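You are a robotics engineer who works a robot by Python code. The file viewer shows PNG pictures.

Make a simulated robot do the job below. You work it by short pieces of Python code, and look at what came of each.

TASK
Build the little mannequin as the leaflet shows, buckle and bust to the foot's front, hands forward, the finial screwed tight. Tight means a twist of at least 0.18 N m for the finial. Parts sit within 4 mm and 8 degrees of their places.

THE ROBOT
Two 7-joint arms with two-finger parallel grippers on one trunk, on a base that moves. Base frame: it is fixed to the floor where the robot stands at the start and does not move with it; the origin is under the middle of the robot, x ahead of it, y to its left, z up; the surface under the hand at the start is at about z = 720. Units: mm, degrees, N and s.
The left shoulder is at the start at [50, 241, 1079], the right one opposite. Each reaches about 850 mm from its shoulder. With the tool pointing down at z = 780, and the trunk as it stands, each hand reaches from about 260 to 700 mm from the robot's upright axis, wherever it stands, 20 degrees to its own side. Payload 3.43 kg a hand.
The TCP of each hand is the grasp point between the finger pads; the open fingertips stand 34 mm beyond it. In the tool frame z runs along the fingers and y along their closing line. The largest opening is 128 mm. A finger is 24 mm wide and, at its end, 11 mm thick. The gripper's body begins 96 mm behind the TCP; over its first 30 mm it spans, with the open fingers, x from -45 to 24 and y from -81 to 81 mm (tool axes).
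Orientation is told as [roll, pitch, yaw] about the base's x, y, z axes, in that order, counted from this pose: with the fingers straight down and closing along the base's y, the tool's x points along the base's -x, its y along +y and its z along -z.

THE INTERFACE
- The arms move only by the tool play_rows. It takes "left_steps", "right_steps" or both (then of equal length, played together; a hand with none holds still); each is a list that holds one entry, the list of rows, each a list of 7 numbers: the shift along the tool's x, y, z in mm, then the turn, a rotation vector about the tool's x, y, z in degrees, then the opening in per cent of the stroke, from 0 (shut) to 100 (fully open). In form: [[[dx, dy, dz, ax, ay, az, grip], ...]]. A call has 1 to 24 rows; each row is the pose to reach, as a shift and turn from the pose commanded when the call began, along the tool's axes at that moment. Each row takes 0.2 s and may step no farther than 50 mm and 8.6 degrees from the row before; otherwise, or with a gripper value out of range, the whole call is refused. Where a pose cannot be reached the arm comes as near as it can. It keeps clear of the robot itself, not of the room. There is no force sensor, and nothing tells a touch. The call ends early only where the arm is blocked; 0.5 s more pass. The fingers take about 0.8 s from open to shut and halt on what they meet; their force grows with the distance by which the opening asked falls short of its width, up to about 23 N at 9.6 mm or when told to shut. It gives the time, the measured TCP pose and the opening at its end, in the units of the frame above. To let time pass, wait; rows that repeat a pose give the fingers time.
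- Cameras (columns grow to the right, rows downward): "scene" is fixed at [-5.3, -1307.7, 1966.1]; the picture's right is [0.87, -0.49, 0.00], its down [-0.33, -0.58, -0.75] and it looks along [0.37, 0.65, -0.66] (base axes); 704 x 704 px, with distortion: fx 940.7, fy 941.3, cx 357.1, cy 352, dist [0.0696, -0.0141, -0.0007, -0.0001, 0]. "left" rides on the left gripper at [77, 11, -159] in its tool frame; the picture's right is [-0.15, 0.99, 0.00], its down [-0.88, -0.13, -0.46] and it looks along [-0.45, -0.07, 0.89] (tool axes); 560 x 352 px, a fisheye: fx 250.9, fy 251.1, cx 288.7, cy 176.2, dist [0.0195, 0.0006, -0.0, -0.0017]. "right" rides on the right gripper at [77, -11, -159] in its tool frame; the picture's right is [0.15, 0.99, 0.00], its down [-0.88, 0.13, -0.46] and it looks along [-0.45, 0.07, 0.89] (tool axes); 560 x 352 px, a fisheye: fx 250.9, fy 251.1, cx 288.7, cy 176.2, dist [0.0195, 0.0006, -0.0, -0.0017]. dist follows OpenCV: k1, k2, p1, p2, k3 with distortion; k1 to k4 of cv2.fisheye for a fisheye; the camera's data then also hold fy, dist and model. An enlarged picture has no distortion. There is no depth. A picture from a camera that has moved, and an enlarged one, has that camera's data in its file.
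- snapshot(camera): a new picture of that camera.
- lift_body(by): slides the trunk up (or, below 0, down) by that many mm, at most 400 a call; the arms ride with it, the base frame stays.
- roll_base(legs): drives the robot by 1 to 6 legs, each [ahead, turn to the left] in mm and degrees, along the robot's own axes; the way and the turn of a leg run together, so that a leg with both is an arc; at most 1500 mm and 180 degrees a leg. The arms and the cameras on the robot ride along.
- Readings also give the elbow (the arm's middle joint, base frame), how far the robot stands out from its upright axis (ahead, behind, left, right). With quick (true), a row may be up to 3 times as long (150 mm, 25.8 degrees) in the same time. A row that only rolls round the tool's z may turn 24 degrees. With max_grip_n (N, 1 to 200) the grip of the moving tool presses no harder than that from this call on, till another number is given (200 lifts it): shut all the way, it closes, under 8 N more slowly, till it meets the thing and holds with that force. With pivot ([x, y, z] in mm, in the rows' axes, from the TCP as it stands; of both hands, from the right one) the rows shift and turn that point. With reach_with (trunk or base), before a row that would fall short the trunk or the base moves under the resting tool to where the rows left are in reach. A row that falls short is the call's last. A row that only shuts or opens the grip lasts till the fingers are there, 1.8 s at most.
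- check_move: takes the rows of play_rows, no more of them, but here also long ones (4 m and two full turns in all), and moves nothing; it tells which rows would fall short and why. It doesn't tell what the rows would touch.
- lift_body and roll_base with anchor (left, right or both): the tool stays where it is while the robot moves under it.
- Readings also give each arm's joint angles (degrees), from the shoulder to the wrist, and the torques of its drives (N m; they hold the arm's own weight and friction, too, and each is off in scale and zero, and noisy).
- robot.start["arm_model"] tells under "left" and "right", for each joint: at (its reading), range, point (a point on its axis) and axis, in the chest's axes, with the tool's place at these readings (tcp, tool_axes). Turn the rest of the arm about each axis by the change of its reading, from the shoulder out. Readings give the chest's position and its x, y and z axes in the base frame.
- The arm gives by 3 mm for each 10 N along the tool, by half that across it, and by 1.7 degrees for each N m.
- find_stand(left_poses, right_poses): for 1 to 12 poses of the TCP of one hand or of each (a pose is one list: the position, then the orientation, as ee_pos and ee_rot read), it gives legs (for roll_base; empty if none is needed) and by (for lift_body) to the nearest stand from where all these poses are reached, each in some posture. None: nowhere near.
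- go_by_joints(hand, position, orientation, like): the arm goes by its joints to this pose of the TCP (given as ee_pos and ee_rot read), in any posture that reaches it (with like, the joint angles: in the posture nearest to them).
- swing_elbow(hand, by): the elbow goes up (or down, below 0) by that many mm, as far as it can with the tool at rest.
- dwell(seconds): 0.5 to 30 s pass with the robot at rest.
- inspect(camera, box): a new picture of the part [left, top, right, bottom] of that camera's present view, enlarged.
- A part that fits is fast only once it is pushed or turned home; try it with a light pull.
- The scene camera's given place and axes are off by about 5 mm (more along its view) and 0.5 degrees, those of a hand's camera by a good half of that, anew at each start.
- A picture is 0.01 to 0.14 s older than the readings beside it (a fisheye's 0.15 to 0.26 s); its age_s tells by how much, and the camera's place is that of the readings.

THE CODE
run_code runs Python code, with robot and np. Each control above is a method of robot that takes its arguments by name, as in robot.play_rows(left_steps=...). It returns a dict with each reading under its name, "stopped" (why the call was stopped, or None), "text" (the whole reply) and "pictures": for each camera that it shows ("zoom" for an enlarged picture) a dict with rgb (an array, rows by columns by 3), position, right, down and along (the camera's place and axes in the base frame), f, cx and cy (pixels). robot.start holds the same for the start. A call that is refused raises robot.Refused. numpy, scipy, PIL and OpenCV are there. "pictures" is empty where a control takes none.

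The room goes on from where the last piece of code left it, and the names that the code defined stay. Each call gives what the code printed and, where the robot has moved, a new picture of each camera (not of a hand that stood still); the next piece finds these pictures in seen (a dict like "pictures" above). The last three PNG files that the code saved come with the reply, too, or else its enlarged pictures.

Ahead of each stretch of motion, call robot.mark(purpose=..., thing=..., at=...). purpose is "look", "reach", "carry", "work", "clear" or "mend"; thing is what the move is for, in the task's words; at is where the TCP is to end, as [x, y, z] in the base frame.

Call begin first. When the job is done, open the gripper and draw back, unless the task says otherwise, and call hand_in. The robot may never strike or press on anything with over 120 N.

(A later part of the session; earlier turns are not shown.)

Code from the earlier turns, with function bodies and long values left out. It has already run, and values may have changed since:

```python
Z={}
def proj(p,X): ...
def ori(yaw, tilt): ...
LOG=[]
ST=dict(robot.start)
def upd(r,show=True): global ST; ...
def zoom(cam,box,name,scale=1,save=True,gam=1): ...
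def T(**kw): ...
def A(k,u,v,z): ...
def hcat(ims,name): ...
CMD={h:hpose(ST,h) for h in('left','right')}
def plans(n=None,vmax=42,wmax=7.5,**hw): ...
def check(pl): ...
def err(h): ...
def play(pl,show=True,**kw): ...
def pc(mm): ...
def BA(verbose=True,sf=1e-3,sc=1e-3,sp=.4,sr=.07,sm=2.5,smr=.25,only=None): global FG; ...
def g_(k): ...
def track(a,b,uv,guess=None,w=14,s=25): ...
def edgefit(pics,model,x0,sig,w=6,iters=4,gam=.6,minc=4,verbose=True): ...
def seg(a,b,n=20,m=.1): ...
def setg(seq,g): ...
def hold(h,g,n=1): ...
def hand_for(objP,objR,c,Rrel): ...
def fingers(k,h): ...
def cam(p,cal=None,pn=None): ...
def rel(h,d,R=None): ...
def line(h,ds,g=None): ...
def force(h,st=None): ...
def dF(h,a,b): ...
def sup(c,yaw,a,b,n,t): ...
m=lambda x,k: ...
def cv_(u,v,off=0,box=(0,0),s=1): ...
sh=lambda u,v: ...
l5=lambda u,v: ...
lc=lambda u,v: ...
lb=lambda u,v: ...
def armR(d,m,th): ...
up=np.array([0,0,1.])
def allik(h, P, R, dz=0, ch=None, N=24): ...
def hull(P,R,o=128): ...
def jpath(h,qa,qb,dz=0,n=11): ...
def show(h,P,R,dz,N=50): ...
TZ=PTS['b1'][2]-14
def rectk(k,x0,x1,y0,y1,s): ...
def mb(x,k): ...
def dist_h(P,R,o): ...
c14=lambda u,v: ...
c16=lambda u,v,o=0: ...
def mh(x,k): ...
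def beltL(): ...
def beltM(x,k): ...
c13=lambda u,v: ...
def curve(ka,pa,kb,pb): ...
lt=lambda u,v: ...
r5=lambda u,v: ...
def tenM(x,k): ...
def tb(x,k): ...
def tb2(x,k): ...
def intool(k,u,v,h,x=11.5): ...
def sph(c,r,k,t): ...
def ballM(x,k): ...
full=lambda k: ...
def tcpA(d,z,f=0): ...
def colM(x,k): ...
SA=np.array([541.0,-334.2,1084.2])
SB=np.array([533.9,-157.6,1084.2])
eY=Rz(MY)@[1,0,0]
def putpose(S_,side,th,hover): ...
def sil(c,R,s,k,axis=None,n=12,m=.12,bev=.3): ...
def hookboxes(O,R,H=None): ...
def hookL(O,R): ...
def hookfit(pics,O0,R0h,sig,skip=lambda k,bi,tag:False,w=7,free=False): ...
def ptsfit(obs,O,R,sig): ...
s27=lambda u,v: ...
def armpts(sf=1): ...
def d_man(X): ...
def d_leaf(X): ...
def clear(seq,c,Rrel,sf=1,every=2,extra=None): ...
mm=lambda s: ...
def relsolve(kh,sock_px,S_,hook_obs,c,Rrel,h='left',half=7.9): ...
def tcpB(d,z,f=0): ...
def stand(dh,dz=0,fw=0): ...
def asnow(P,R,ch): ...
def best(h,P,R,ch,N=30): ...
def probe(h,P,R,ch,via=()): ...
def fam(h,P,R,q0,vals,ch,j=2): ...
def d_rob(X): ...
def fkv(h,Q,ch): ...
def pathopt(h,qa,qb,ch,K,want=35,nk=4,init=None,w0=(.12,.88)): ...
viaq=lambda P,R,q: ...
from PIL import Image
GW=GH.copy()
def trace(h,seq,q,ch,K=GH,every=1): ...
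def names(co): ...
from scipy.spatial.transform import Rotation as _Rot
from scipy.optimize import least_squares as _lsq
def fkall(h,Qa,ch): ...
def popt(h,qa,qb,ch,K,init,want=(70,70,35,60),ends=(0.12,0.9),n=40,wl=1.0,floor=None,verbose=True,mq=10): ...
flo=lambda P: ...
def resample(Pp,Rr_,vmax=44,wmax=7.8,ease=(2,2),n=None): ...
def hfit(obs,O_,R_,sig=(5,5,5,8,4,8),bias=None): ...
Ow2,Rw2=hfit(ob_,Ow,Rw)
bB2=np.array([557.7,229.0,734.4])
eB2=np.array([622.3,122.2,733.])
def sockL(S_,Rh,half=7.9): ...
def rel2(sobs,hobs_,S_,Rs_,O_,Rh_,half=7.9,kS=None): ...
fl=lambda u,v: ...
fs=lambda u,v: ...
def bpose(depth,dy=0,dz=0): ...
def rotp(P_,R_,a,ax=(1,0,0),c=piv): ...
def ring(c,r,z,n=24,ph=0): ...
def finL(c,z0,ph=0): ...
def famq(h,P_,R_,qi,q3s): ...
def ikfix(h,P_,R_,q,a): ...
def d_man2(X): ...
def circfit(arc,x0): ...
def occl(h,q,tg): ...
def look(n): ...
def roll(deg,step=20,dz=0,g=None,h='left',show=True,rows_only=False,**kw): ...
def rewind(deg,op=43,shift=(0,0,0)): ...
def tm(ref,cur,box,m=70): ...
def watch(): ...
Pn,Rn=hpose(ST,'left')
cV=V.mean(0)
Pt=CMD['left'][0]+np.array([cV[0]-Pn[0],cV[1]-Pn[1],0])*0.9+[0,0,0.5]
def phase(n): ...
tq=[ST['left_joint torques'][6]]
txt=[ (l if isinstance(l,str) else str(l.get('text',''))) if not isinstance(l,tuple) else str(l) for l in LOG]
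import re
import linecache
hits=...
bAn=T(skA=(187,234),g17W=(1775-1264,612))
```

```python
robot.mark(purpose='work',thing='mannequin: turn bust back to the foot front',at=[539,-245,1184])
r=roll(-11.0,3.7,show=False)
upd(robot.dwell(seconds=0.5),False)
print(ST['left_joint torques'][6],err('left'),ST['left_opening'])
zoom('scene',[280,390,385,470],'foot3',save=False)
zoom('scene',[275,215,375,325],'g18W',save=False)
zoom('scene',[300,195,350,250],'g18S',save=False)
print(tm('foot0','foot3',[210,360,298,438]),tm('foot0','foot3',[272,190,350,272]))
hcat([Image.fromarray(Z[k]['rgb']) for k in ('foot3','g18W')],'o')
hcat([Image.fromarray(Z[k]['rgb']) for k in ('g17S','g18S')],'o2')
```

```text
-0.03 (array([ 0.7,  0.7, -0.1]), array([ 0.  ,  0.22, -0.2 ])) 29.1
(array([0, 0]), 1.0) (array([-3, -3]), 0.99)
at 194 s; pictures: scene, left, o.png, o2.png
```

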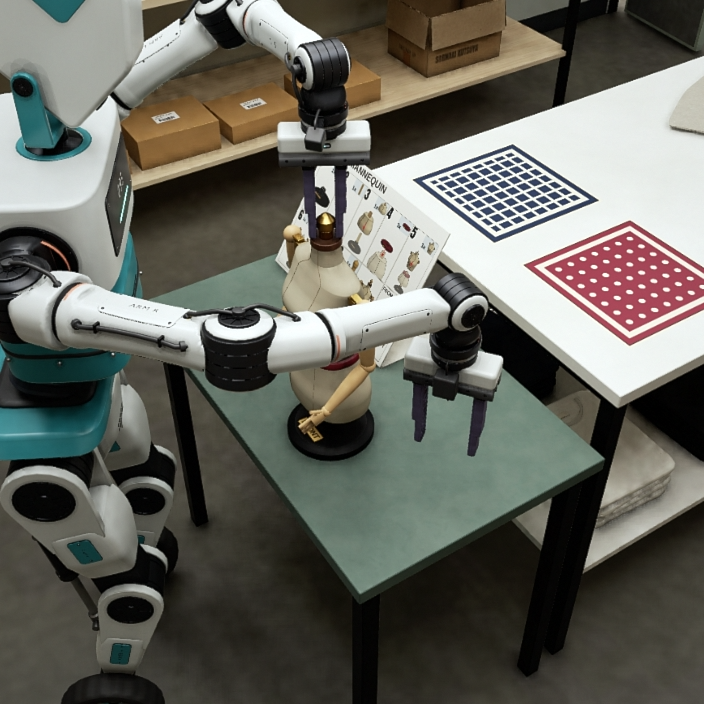

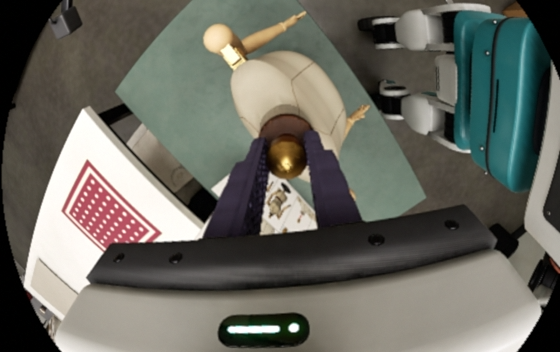

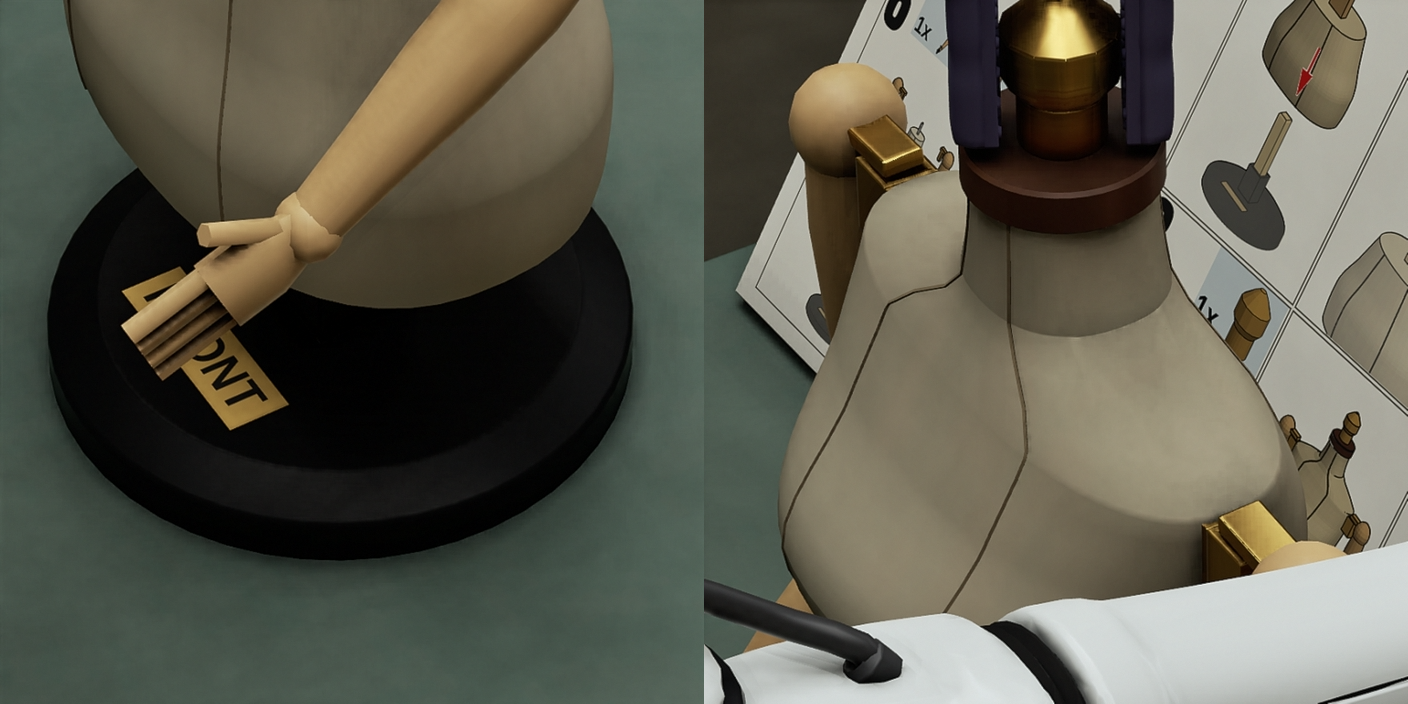

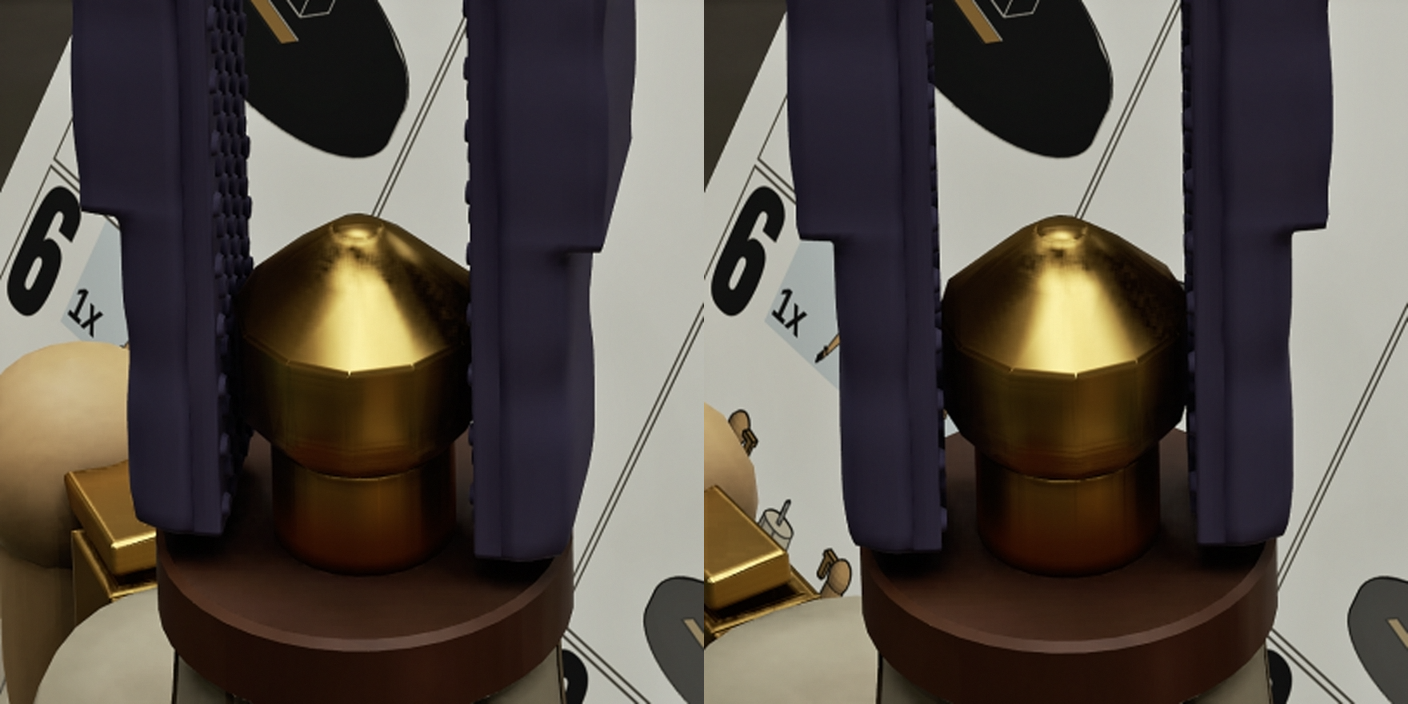

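```python
robot.mark(purpose='clear',thing='finial',at=[500,-30,1240])
play({'left':hold('left',pc(60),1)})
upd(robot.dwell(seconds=1.0),False)
zoom('left',[190,10,290,90],'skA2',save=False)
zoom('scene',[275,205,375,325],'g19W',save=False)
zoom('scene',[300,195,350,250],'g19S',save=False)
zoom('scene',[280,390,385,470],'foot4',save=False)
print(tm('foot0','foot4',[210,360,298,438]),tm('foot0','foot4',[272,190,350,272]))
hcat([Image.fromarray(Z[k]['rgb']) for k in ('skA2','g19W','g19S')],'o')
```

```text
left [539.2, -244.8, 1184.4] [0.2, 0.1, 63.3] open 59.9 q [122.3, 5.2, -98.4, 73.0, -57.7, 94.8, -24.8] tq [14.0, 1.77, 3.65, -3.7, -0.03, 0.04, 0.05]
t 194.9 base [144.4, -39.4, -24.9] chest [141.5, -39.4, 1220.4]
left meas-cmd [ 0.7  0.7 -0.1] [ 0.    0.22 -0.2 ]
(array([0, 0]), 1.0) (array([-6, -1]), 0.99)
at 196 s; pictures: scene, left, o.png
```

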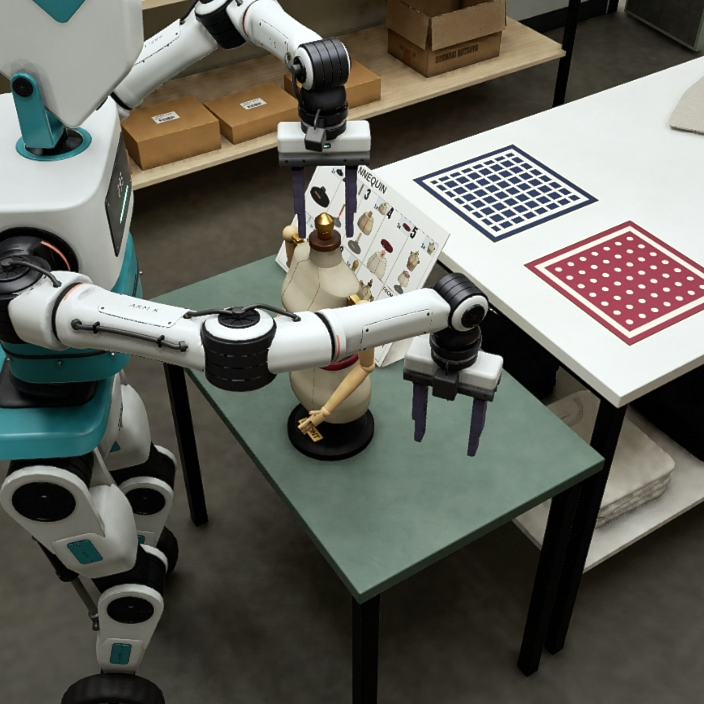

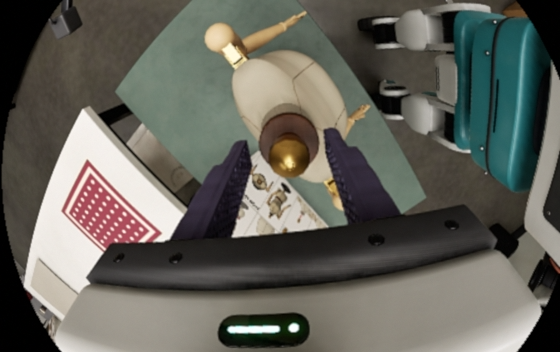

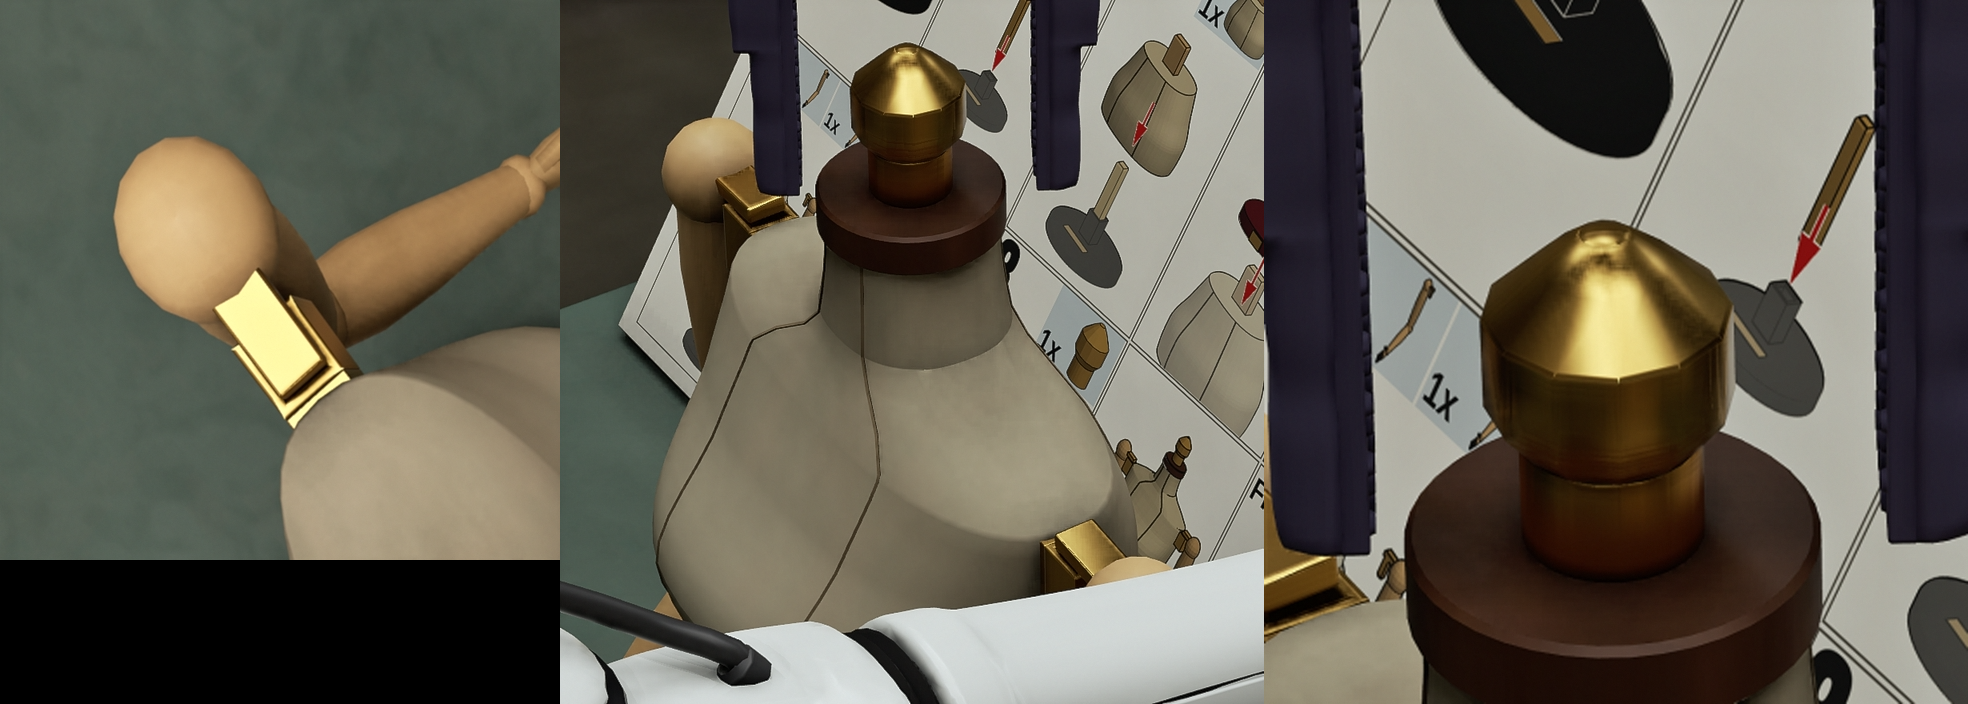

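```python
print('ballA',A('skA2',194,228,1083),'ballB',A('g19W',152,168,1083),'top',A('g19S',340,236,1187.1))
Pl,Rl=CMD['left']; Pr,Rr2=CMD['right']
wl=[(Pl+[0,0,50],Rl,pc(60)),(np.array([530,-170,1255.]),ori(66,0),pc(64)),(np.array([520,10,1225.]),ori(72,0),pc(70))]
wr=[(np.array([520,-575,930.]),ori(-145,0),pc(70)),(np.array([440,-600,870.]),ori(-152,0),pc(70))]
pl=plans(n=13,left=wl,right=wr)
chN=(np.array(ST['chest position']),np.array(ST['chest axes']).T)
Qs=trace('left',pl['left'],np.array(ST['left_joint angles']),chN,K=GW,every=1)
Qs=trace('right',pl['right'],np.array(ST['right_joint angles']),chN,K=GW,every=4)
rr=check(pl)
```

```text
ballA [ 539.64 -360.58 1083.  ] ballB [ 533.2  -130.57 1083.  ] top [ 536.98 -245.19 1187.1 ]
0 [ 538. -245. 1194.] [ 0.  0. 64.] [123.   5. -98.  72. -57.  96. -25.] e0.0 m 19 [ 45. 339. 437. 225.]
1 [ 538. -245. 1222.] [ 0.  0. 64.] [125.   3. -97.  67. -56. 100. -27.] e0.0 m 15 [ 54. 355. 466. 225.]
2 [ 537. -234. 1244.] [ 0.  0. 64.] [127.   5. -96.  67. -55. 102. -27.] e0.0 m 13 [ 63. 365. 488. 219.]
3 [ 534. -206. 1251.] [ 0.  0. 65.] [129.  10. -95.  73. -54. 102. -24.] e0.0 m 13 [ 65. 365. 495. 204.]
4 [ 531. -178. 1255.] [ 0.  0. 66.] [130.  15. -95.  80. -53. 102. -22.] e0.0 m 13 [ 74. 364. 498. 189.]
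5 [ 528. -150. 1255.] [ 0.  0. 67.] [131.  20. -95.  86. -52. 102. -20.] e0.0 m 13 [ 89. 363. 498. 175.]
6 [ 526. -122. 1254.] [ 0.  0. 68.] [132.  25. -94.  91. -51. 102. -18.] e0.0 m 13 [109. 362. 498. 160.]
7 [ 524.  -94. 1252.] [ 0.  0. 69.] [133.  30. -94.  96. -50. 103. -17.] e0.0 m 12 [118. 361. 496. 146.]
8 [ 523.  -66. 1248.] [ 0.  0. 69.] [134.  35. -94. 101. -50. 103. -16.] e0.0 m 12 [119. 358. 492. 132.]
9 [ 521.  -38. 1242.] [ 0.  0. 70.] [135.  40. -95. 106. -50. 104. -15.] e0.0 m 11 [123. 354. 486. 120.]
10 [ 520.  -11. 1234.] [ 0.  0. 71.] [136.  46. -95. 111. -50. 104. -15.] e0.0 m 11 [131. 348. 477. 111.]
11 [ 520.    5. 1227.] [ 0.  0. 72.] [136.  49. -95. 113. -50. 105. -15.] e0.0 m 10 [137. 343. 471. 105.]
12 [ 520.   10. 1225.] [ 0.  0. 72.] [136.  50. -95. 114. -50. 105. -15.] e0.1 m 10 [139. 341. 468. 103.]
0 [ 576. -543.  967.] [   0.    0. -140.] [  94.   30. -103.   56.  -81.   83.  -40.] e0.0 m 32 [ 89. 415. 211. 391.]
4 [ 527. -572.  935.] [   0.    0. -144.] [  92.   40. -104.   66.  -83.   79.  -36.] e0.0 m 36 [123. 455. 178. 374.]
8 [ 476. -591.  898.] [   0.    0. -149.] [  90.   49. -107.   75.  -86.   74.  -31.] e0.0 m 40 [151. 482. 141. 354.]
12 [ 440. -600.  870.] [   0.    0. -152.] [  88.   55. -108.   80.  -88.   70.  -28.] e0.0 m 39 [160. 499. 113. 340.]
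13 rows: every row is in reach
at 196 s; pictures: scene
```

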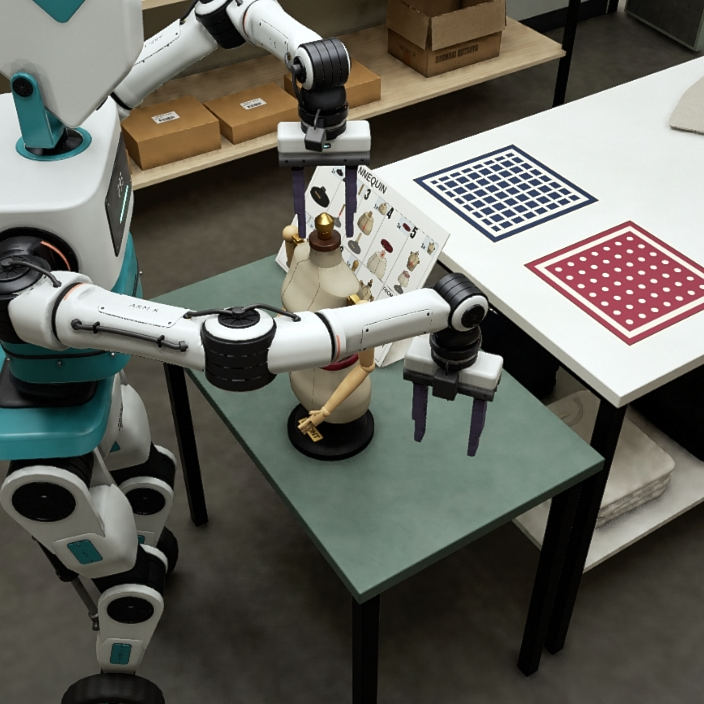

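```python
robot.mark(purpose='clear',thing='finished mannequin',at=[520,10,1225])
play(pl)
upd(robot.dwell(seconds=2.0),False)
zoom('scene',[215,200,425,430],'end1',save=False)
zoom('scene',[280,325,380,395],'end2',save=False)
zoom('scene',[300,195,350,250],'end3',save=False)
print(tm('g19S','end3',[230,230,460,400]))
hcat([Image.fromarray(Z[k]['rgb']) for k in ('end1','end2')],'o')
Image.fromarray(Z['end3']['rgb']).save('end3.png')
```

```text
left [520.5, 11.1, 1224.9] [0.0, -0.2, 72.2] open 69.9 q [134.8, 50.1, -94.2, 114.7, -50.6, 104.9, -14.0] tq [9.24, -3.19, 3.79, -4.55, 0.04, 0.0, -0.08]
right [440.7, -601.2, 869.8] [0.0, -0.2, -151.8] open 70.3 q [89.0, 54.5, -110.3, 80.1, -86.9, 69.1, -28.1] tq [13.16, 0.0, 8.54, -0.48, -0.1, -0.04, -0.01]
t 199.3 base [144.4, -39.4, -24.9] chest [142.4, -40.0, 1222.1]
left meas-cmd [ 0.5  1.1 -0.1] [ 0.19 -0.06  0.2 ]
right meas-cmd [ 0.7 -1.2 -0.2] [-0.09  0.18  0.2 ]
(array([-1,  0]), 0.88)
at 201 s; pictures: scene, right, left, o.png, end3.png
```

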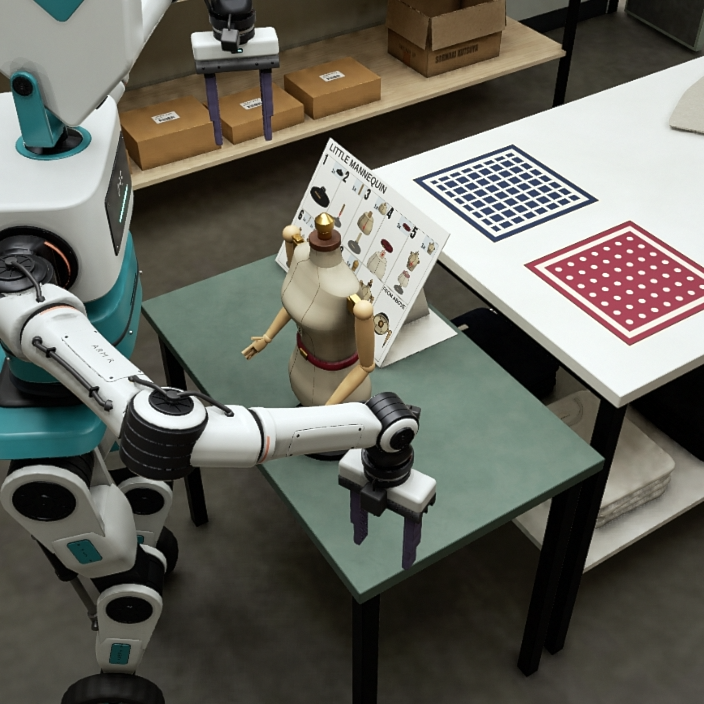

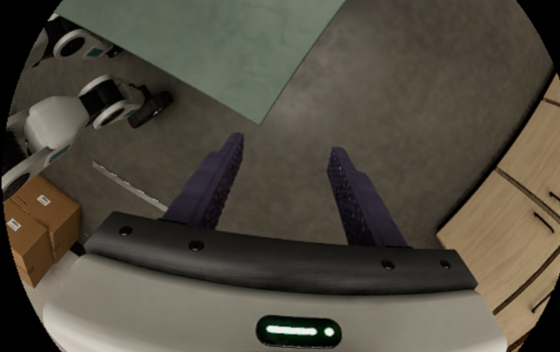

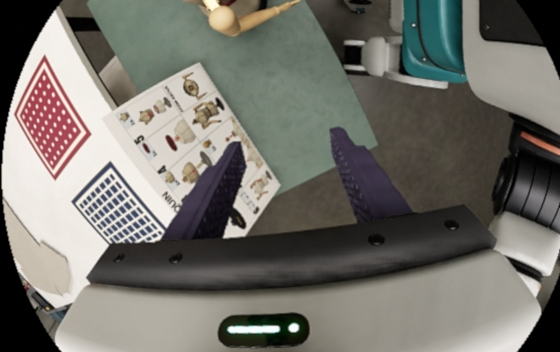

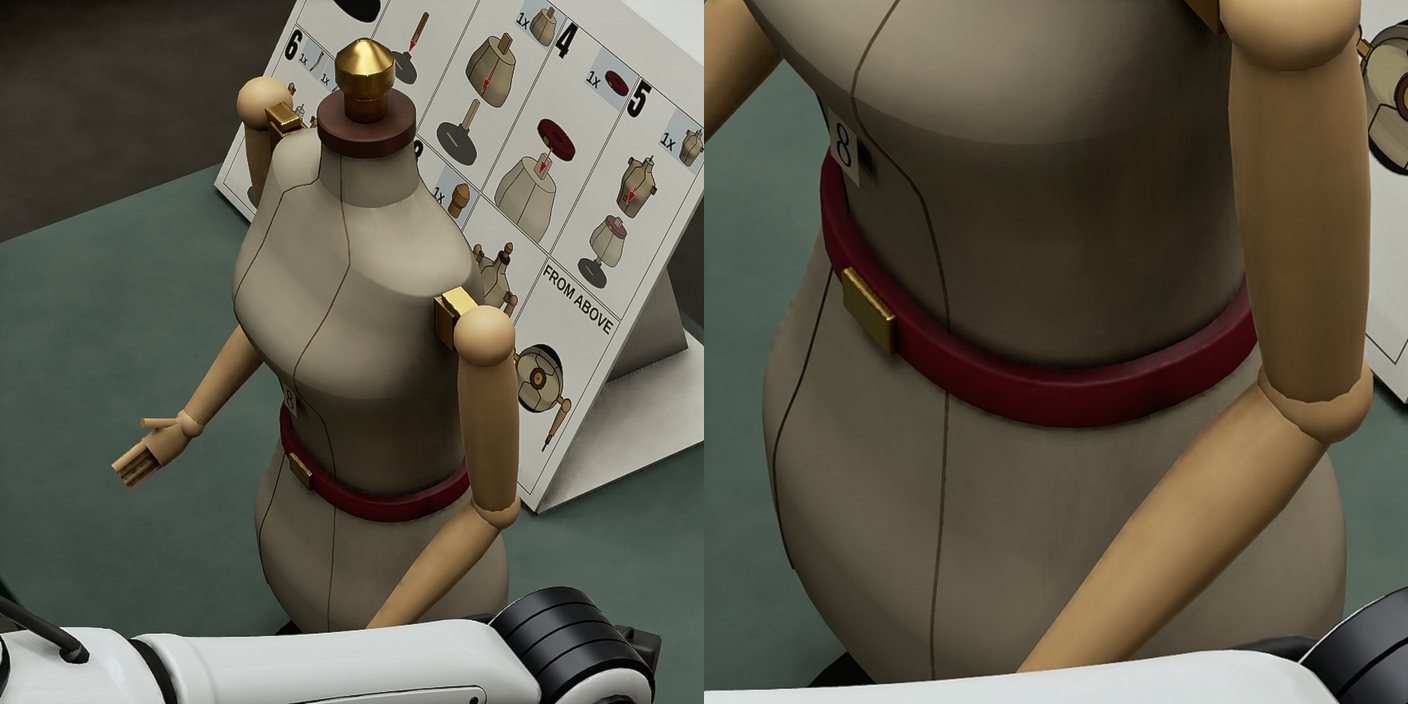

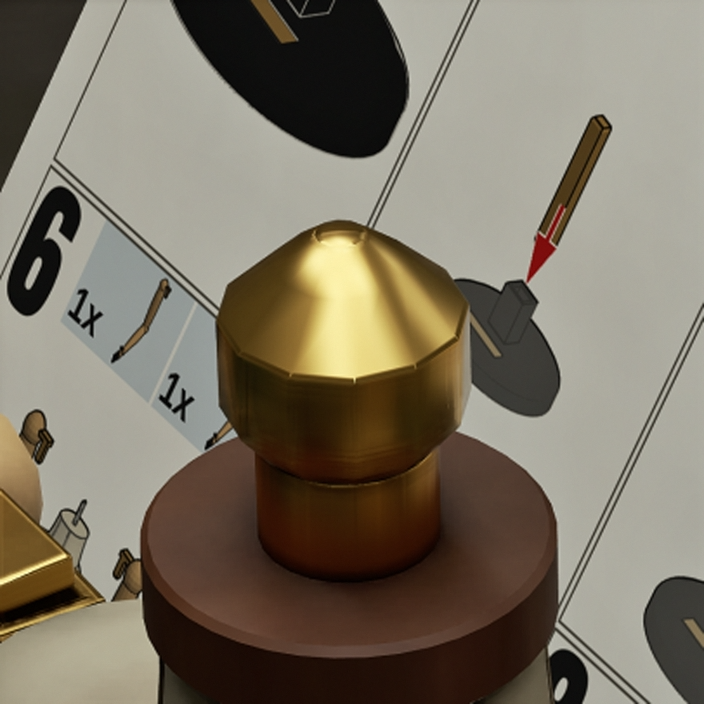

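```python
zb=946
a=A('end2',843-704,268,zb); b=A('end2',889-704,319,zb); print('buckle edge',a.round(1),b.round(1),np.degrees(np.arctan2(*(a-b)[1::-1])).round(1))
zoom('left',[195,0,310,50],'endL',save=False)
zoom('scene',[235,290,305,370],'endB',save=False)
wA=T(skA2=(522,186),foot4=(305,228)); print('wrist A',wA)
eA=A('end2',1318-704,402,960); print('elbow A',eA.round(1),'ball A',T(skA2=(194,228),end1=(484,335)))
hcat([Image.fromarray(Z[k]['rgb']) for k in ('endL','endB')],'o')
```

```text
buckle edge [ 482.4 -251.6  946. ] [ 483.7 -272.8  946. ] 93.4
wrist A (array([ 475.5, -351.4,  889.1]), [0.6, 0.6])
elbow A [ 548.7 -359.3  960. ] ball A (array([ 539.7, -360.7, 1082.4]), [0.1, 0.1])
at 201 s; pictures: o.png
```

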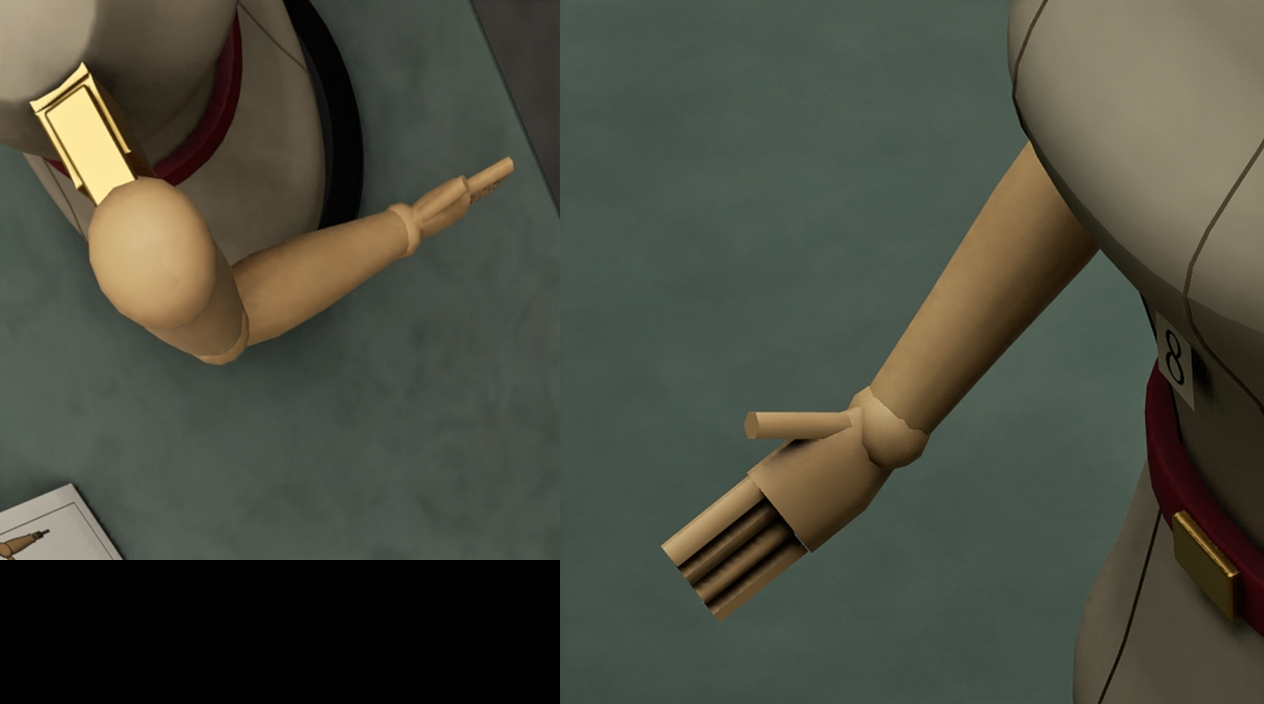

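```python
wB0=T(b1L=(0,0),b1S=(540,540))[0] if False else A('b1S',540,540,728.5)
L_={'ball':Rw2.T@(bB2-Ow2),'elbow':Rw2.T@(eB2-Ow2),'wrist':Rw2.T@(wB0-Ow2)}; print(L_)
def armfit(obs,S_,side):
    e=np.array([np.cos(np.radians(91.8)),np.sin(np.radians(91.8)),0])*side
    Rn_=np.column_stack([-up,np.cross(e,up),-e]); m=np.array([1,side,1])
    def rs(x):
        Rm=_Rot.from_rotvec(np.radians(x[3:])).as_matrix()@Rn_
        return np.concatenate([np.ravel(proj(cam(k),S_+x[:3]+Rm@(L_[n]*m)))-px for n,k,px in obs]+[x[:3]/3])
    s=_lsq(rs,np.zeros(6)); print('shift',s.x[:3].round(1),'rot',s.x[3:].round(1),'total',np.linalg.norm(s.x[3:]).round(1),'res',rs(s.x).round(0))
armfit([('ball','endL',(152,253)),('ball','end1',(266,103)),('elbow','endL',(222,335)),('wrist','endL',(405,230)),('wrist','endB',(329,427))],SB,1)
armfit([('ball','skA2',(194,228)),('ball','end1',(484,335)),('elbow','end2',(614,395)),('wrist','skA2',(522,186)),('wrist','foot4',(305,228))],SA,-1)
```

```text
{'ball': array([  1.29,   0.07, -25.37]), 'elbow': array([126.05,   4.12, -25.56]), 'wrist': array([188.43, -73.05, -25.56])}
shift [ 4.4  2.4 -3.7] rot [-0.8 -2.7  5.3] total 6.0 res [ 0.  1.  0.  5.  2. -2. -5. -1. -1. -2.  1.  1. -1.]
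shift [-1.3 -1.4 -0.3] rot [ 2.9 -2.8 -1.7] total 4.3 res [ 0.  1.  1.  2. -4.  3. -4. -1.  1. -5. -0. -0. -0.]
at 201 s; pictures: none, as the robot has not moved
```

Request:
hand_in()

```text
Handed in.
```

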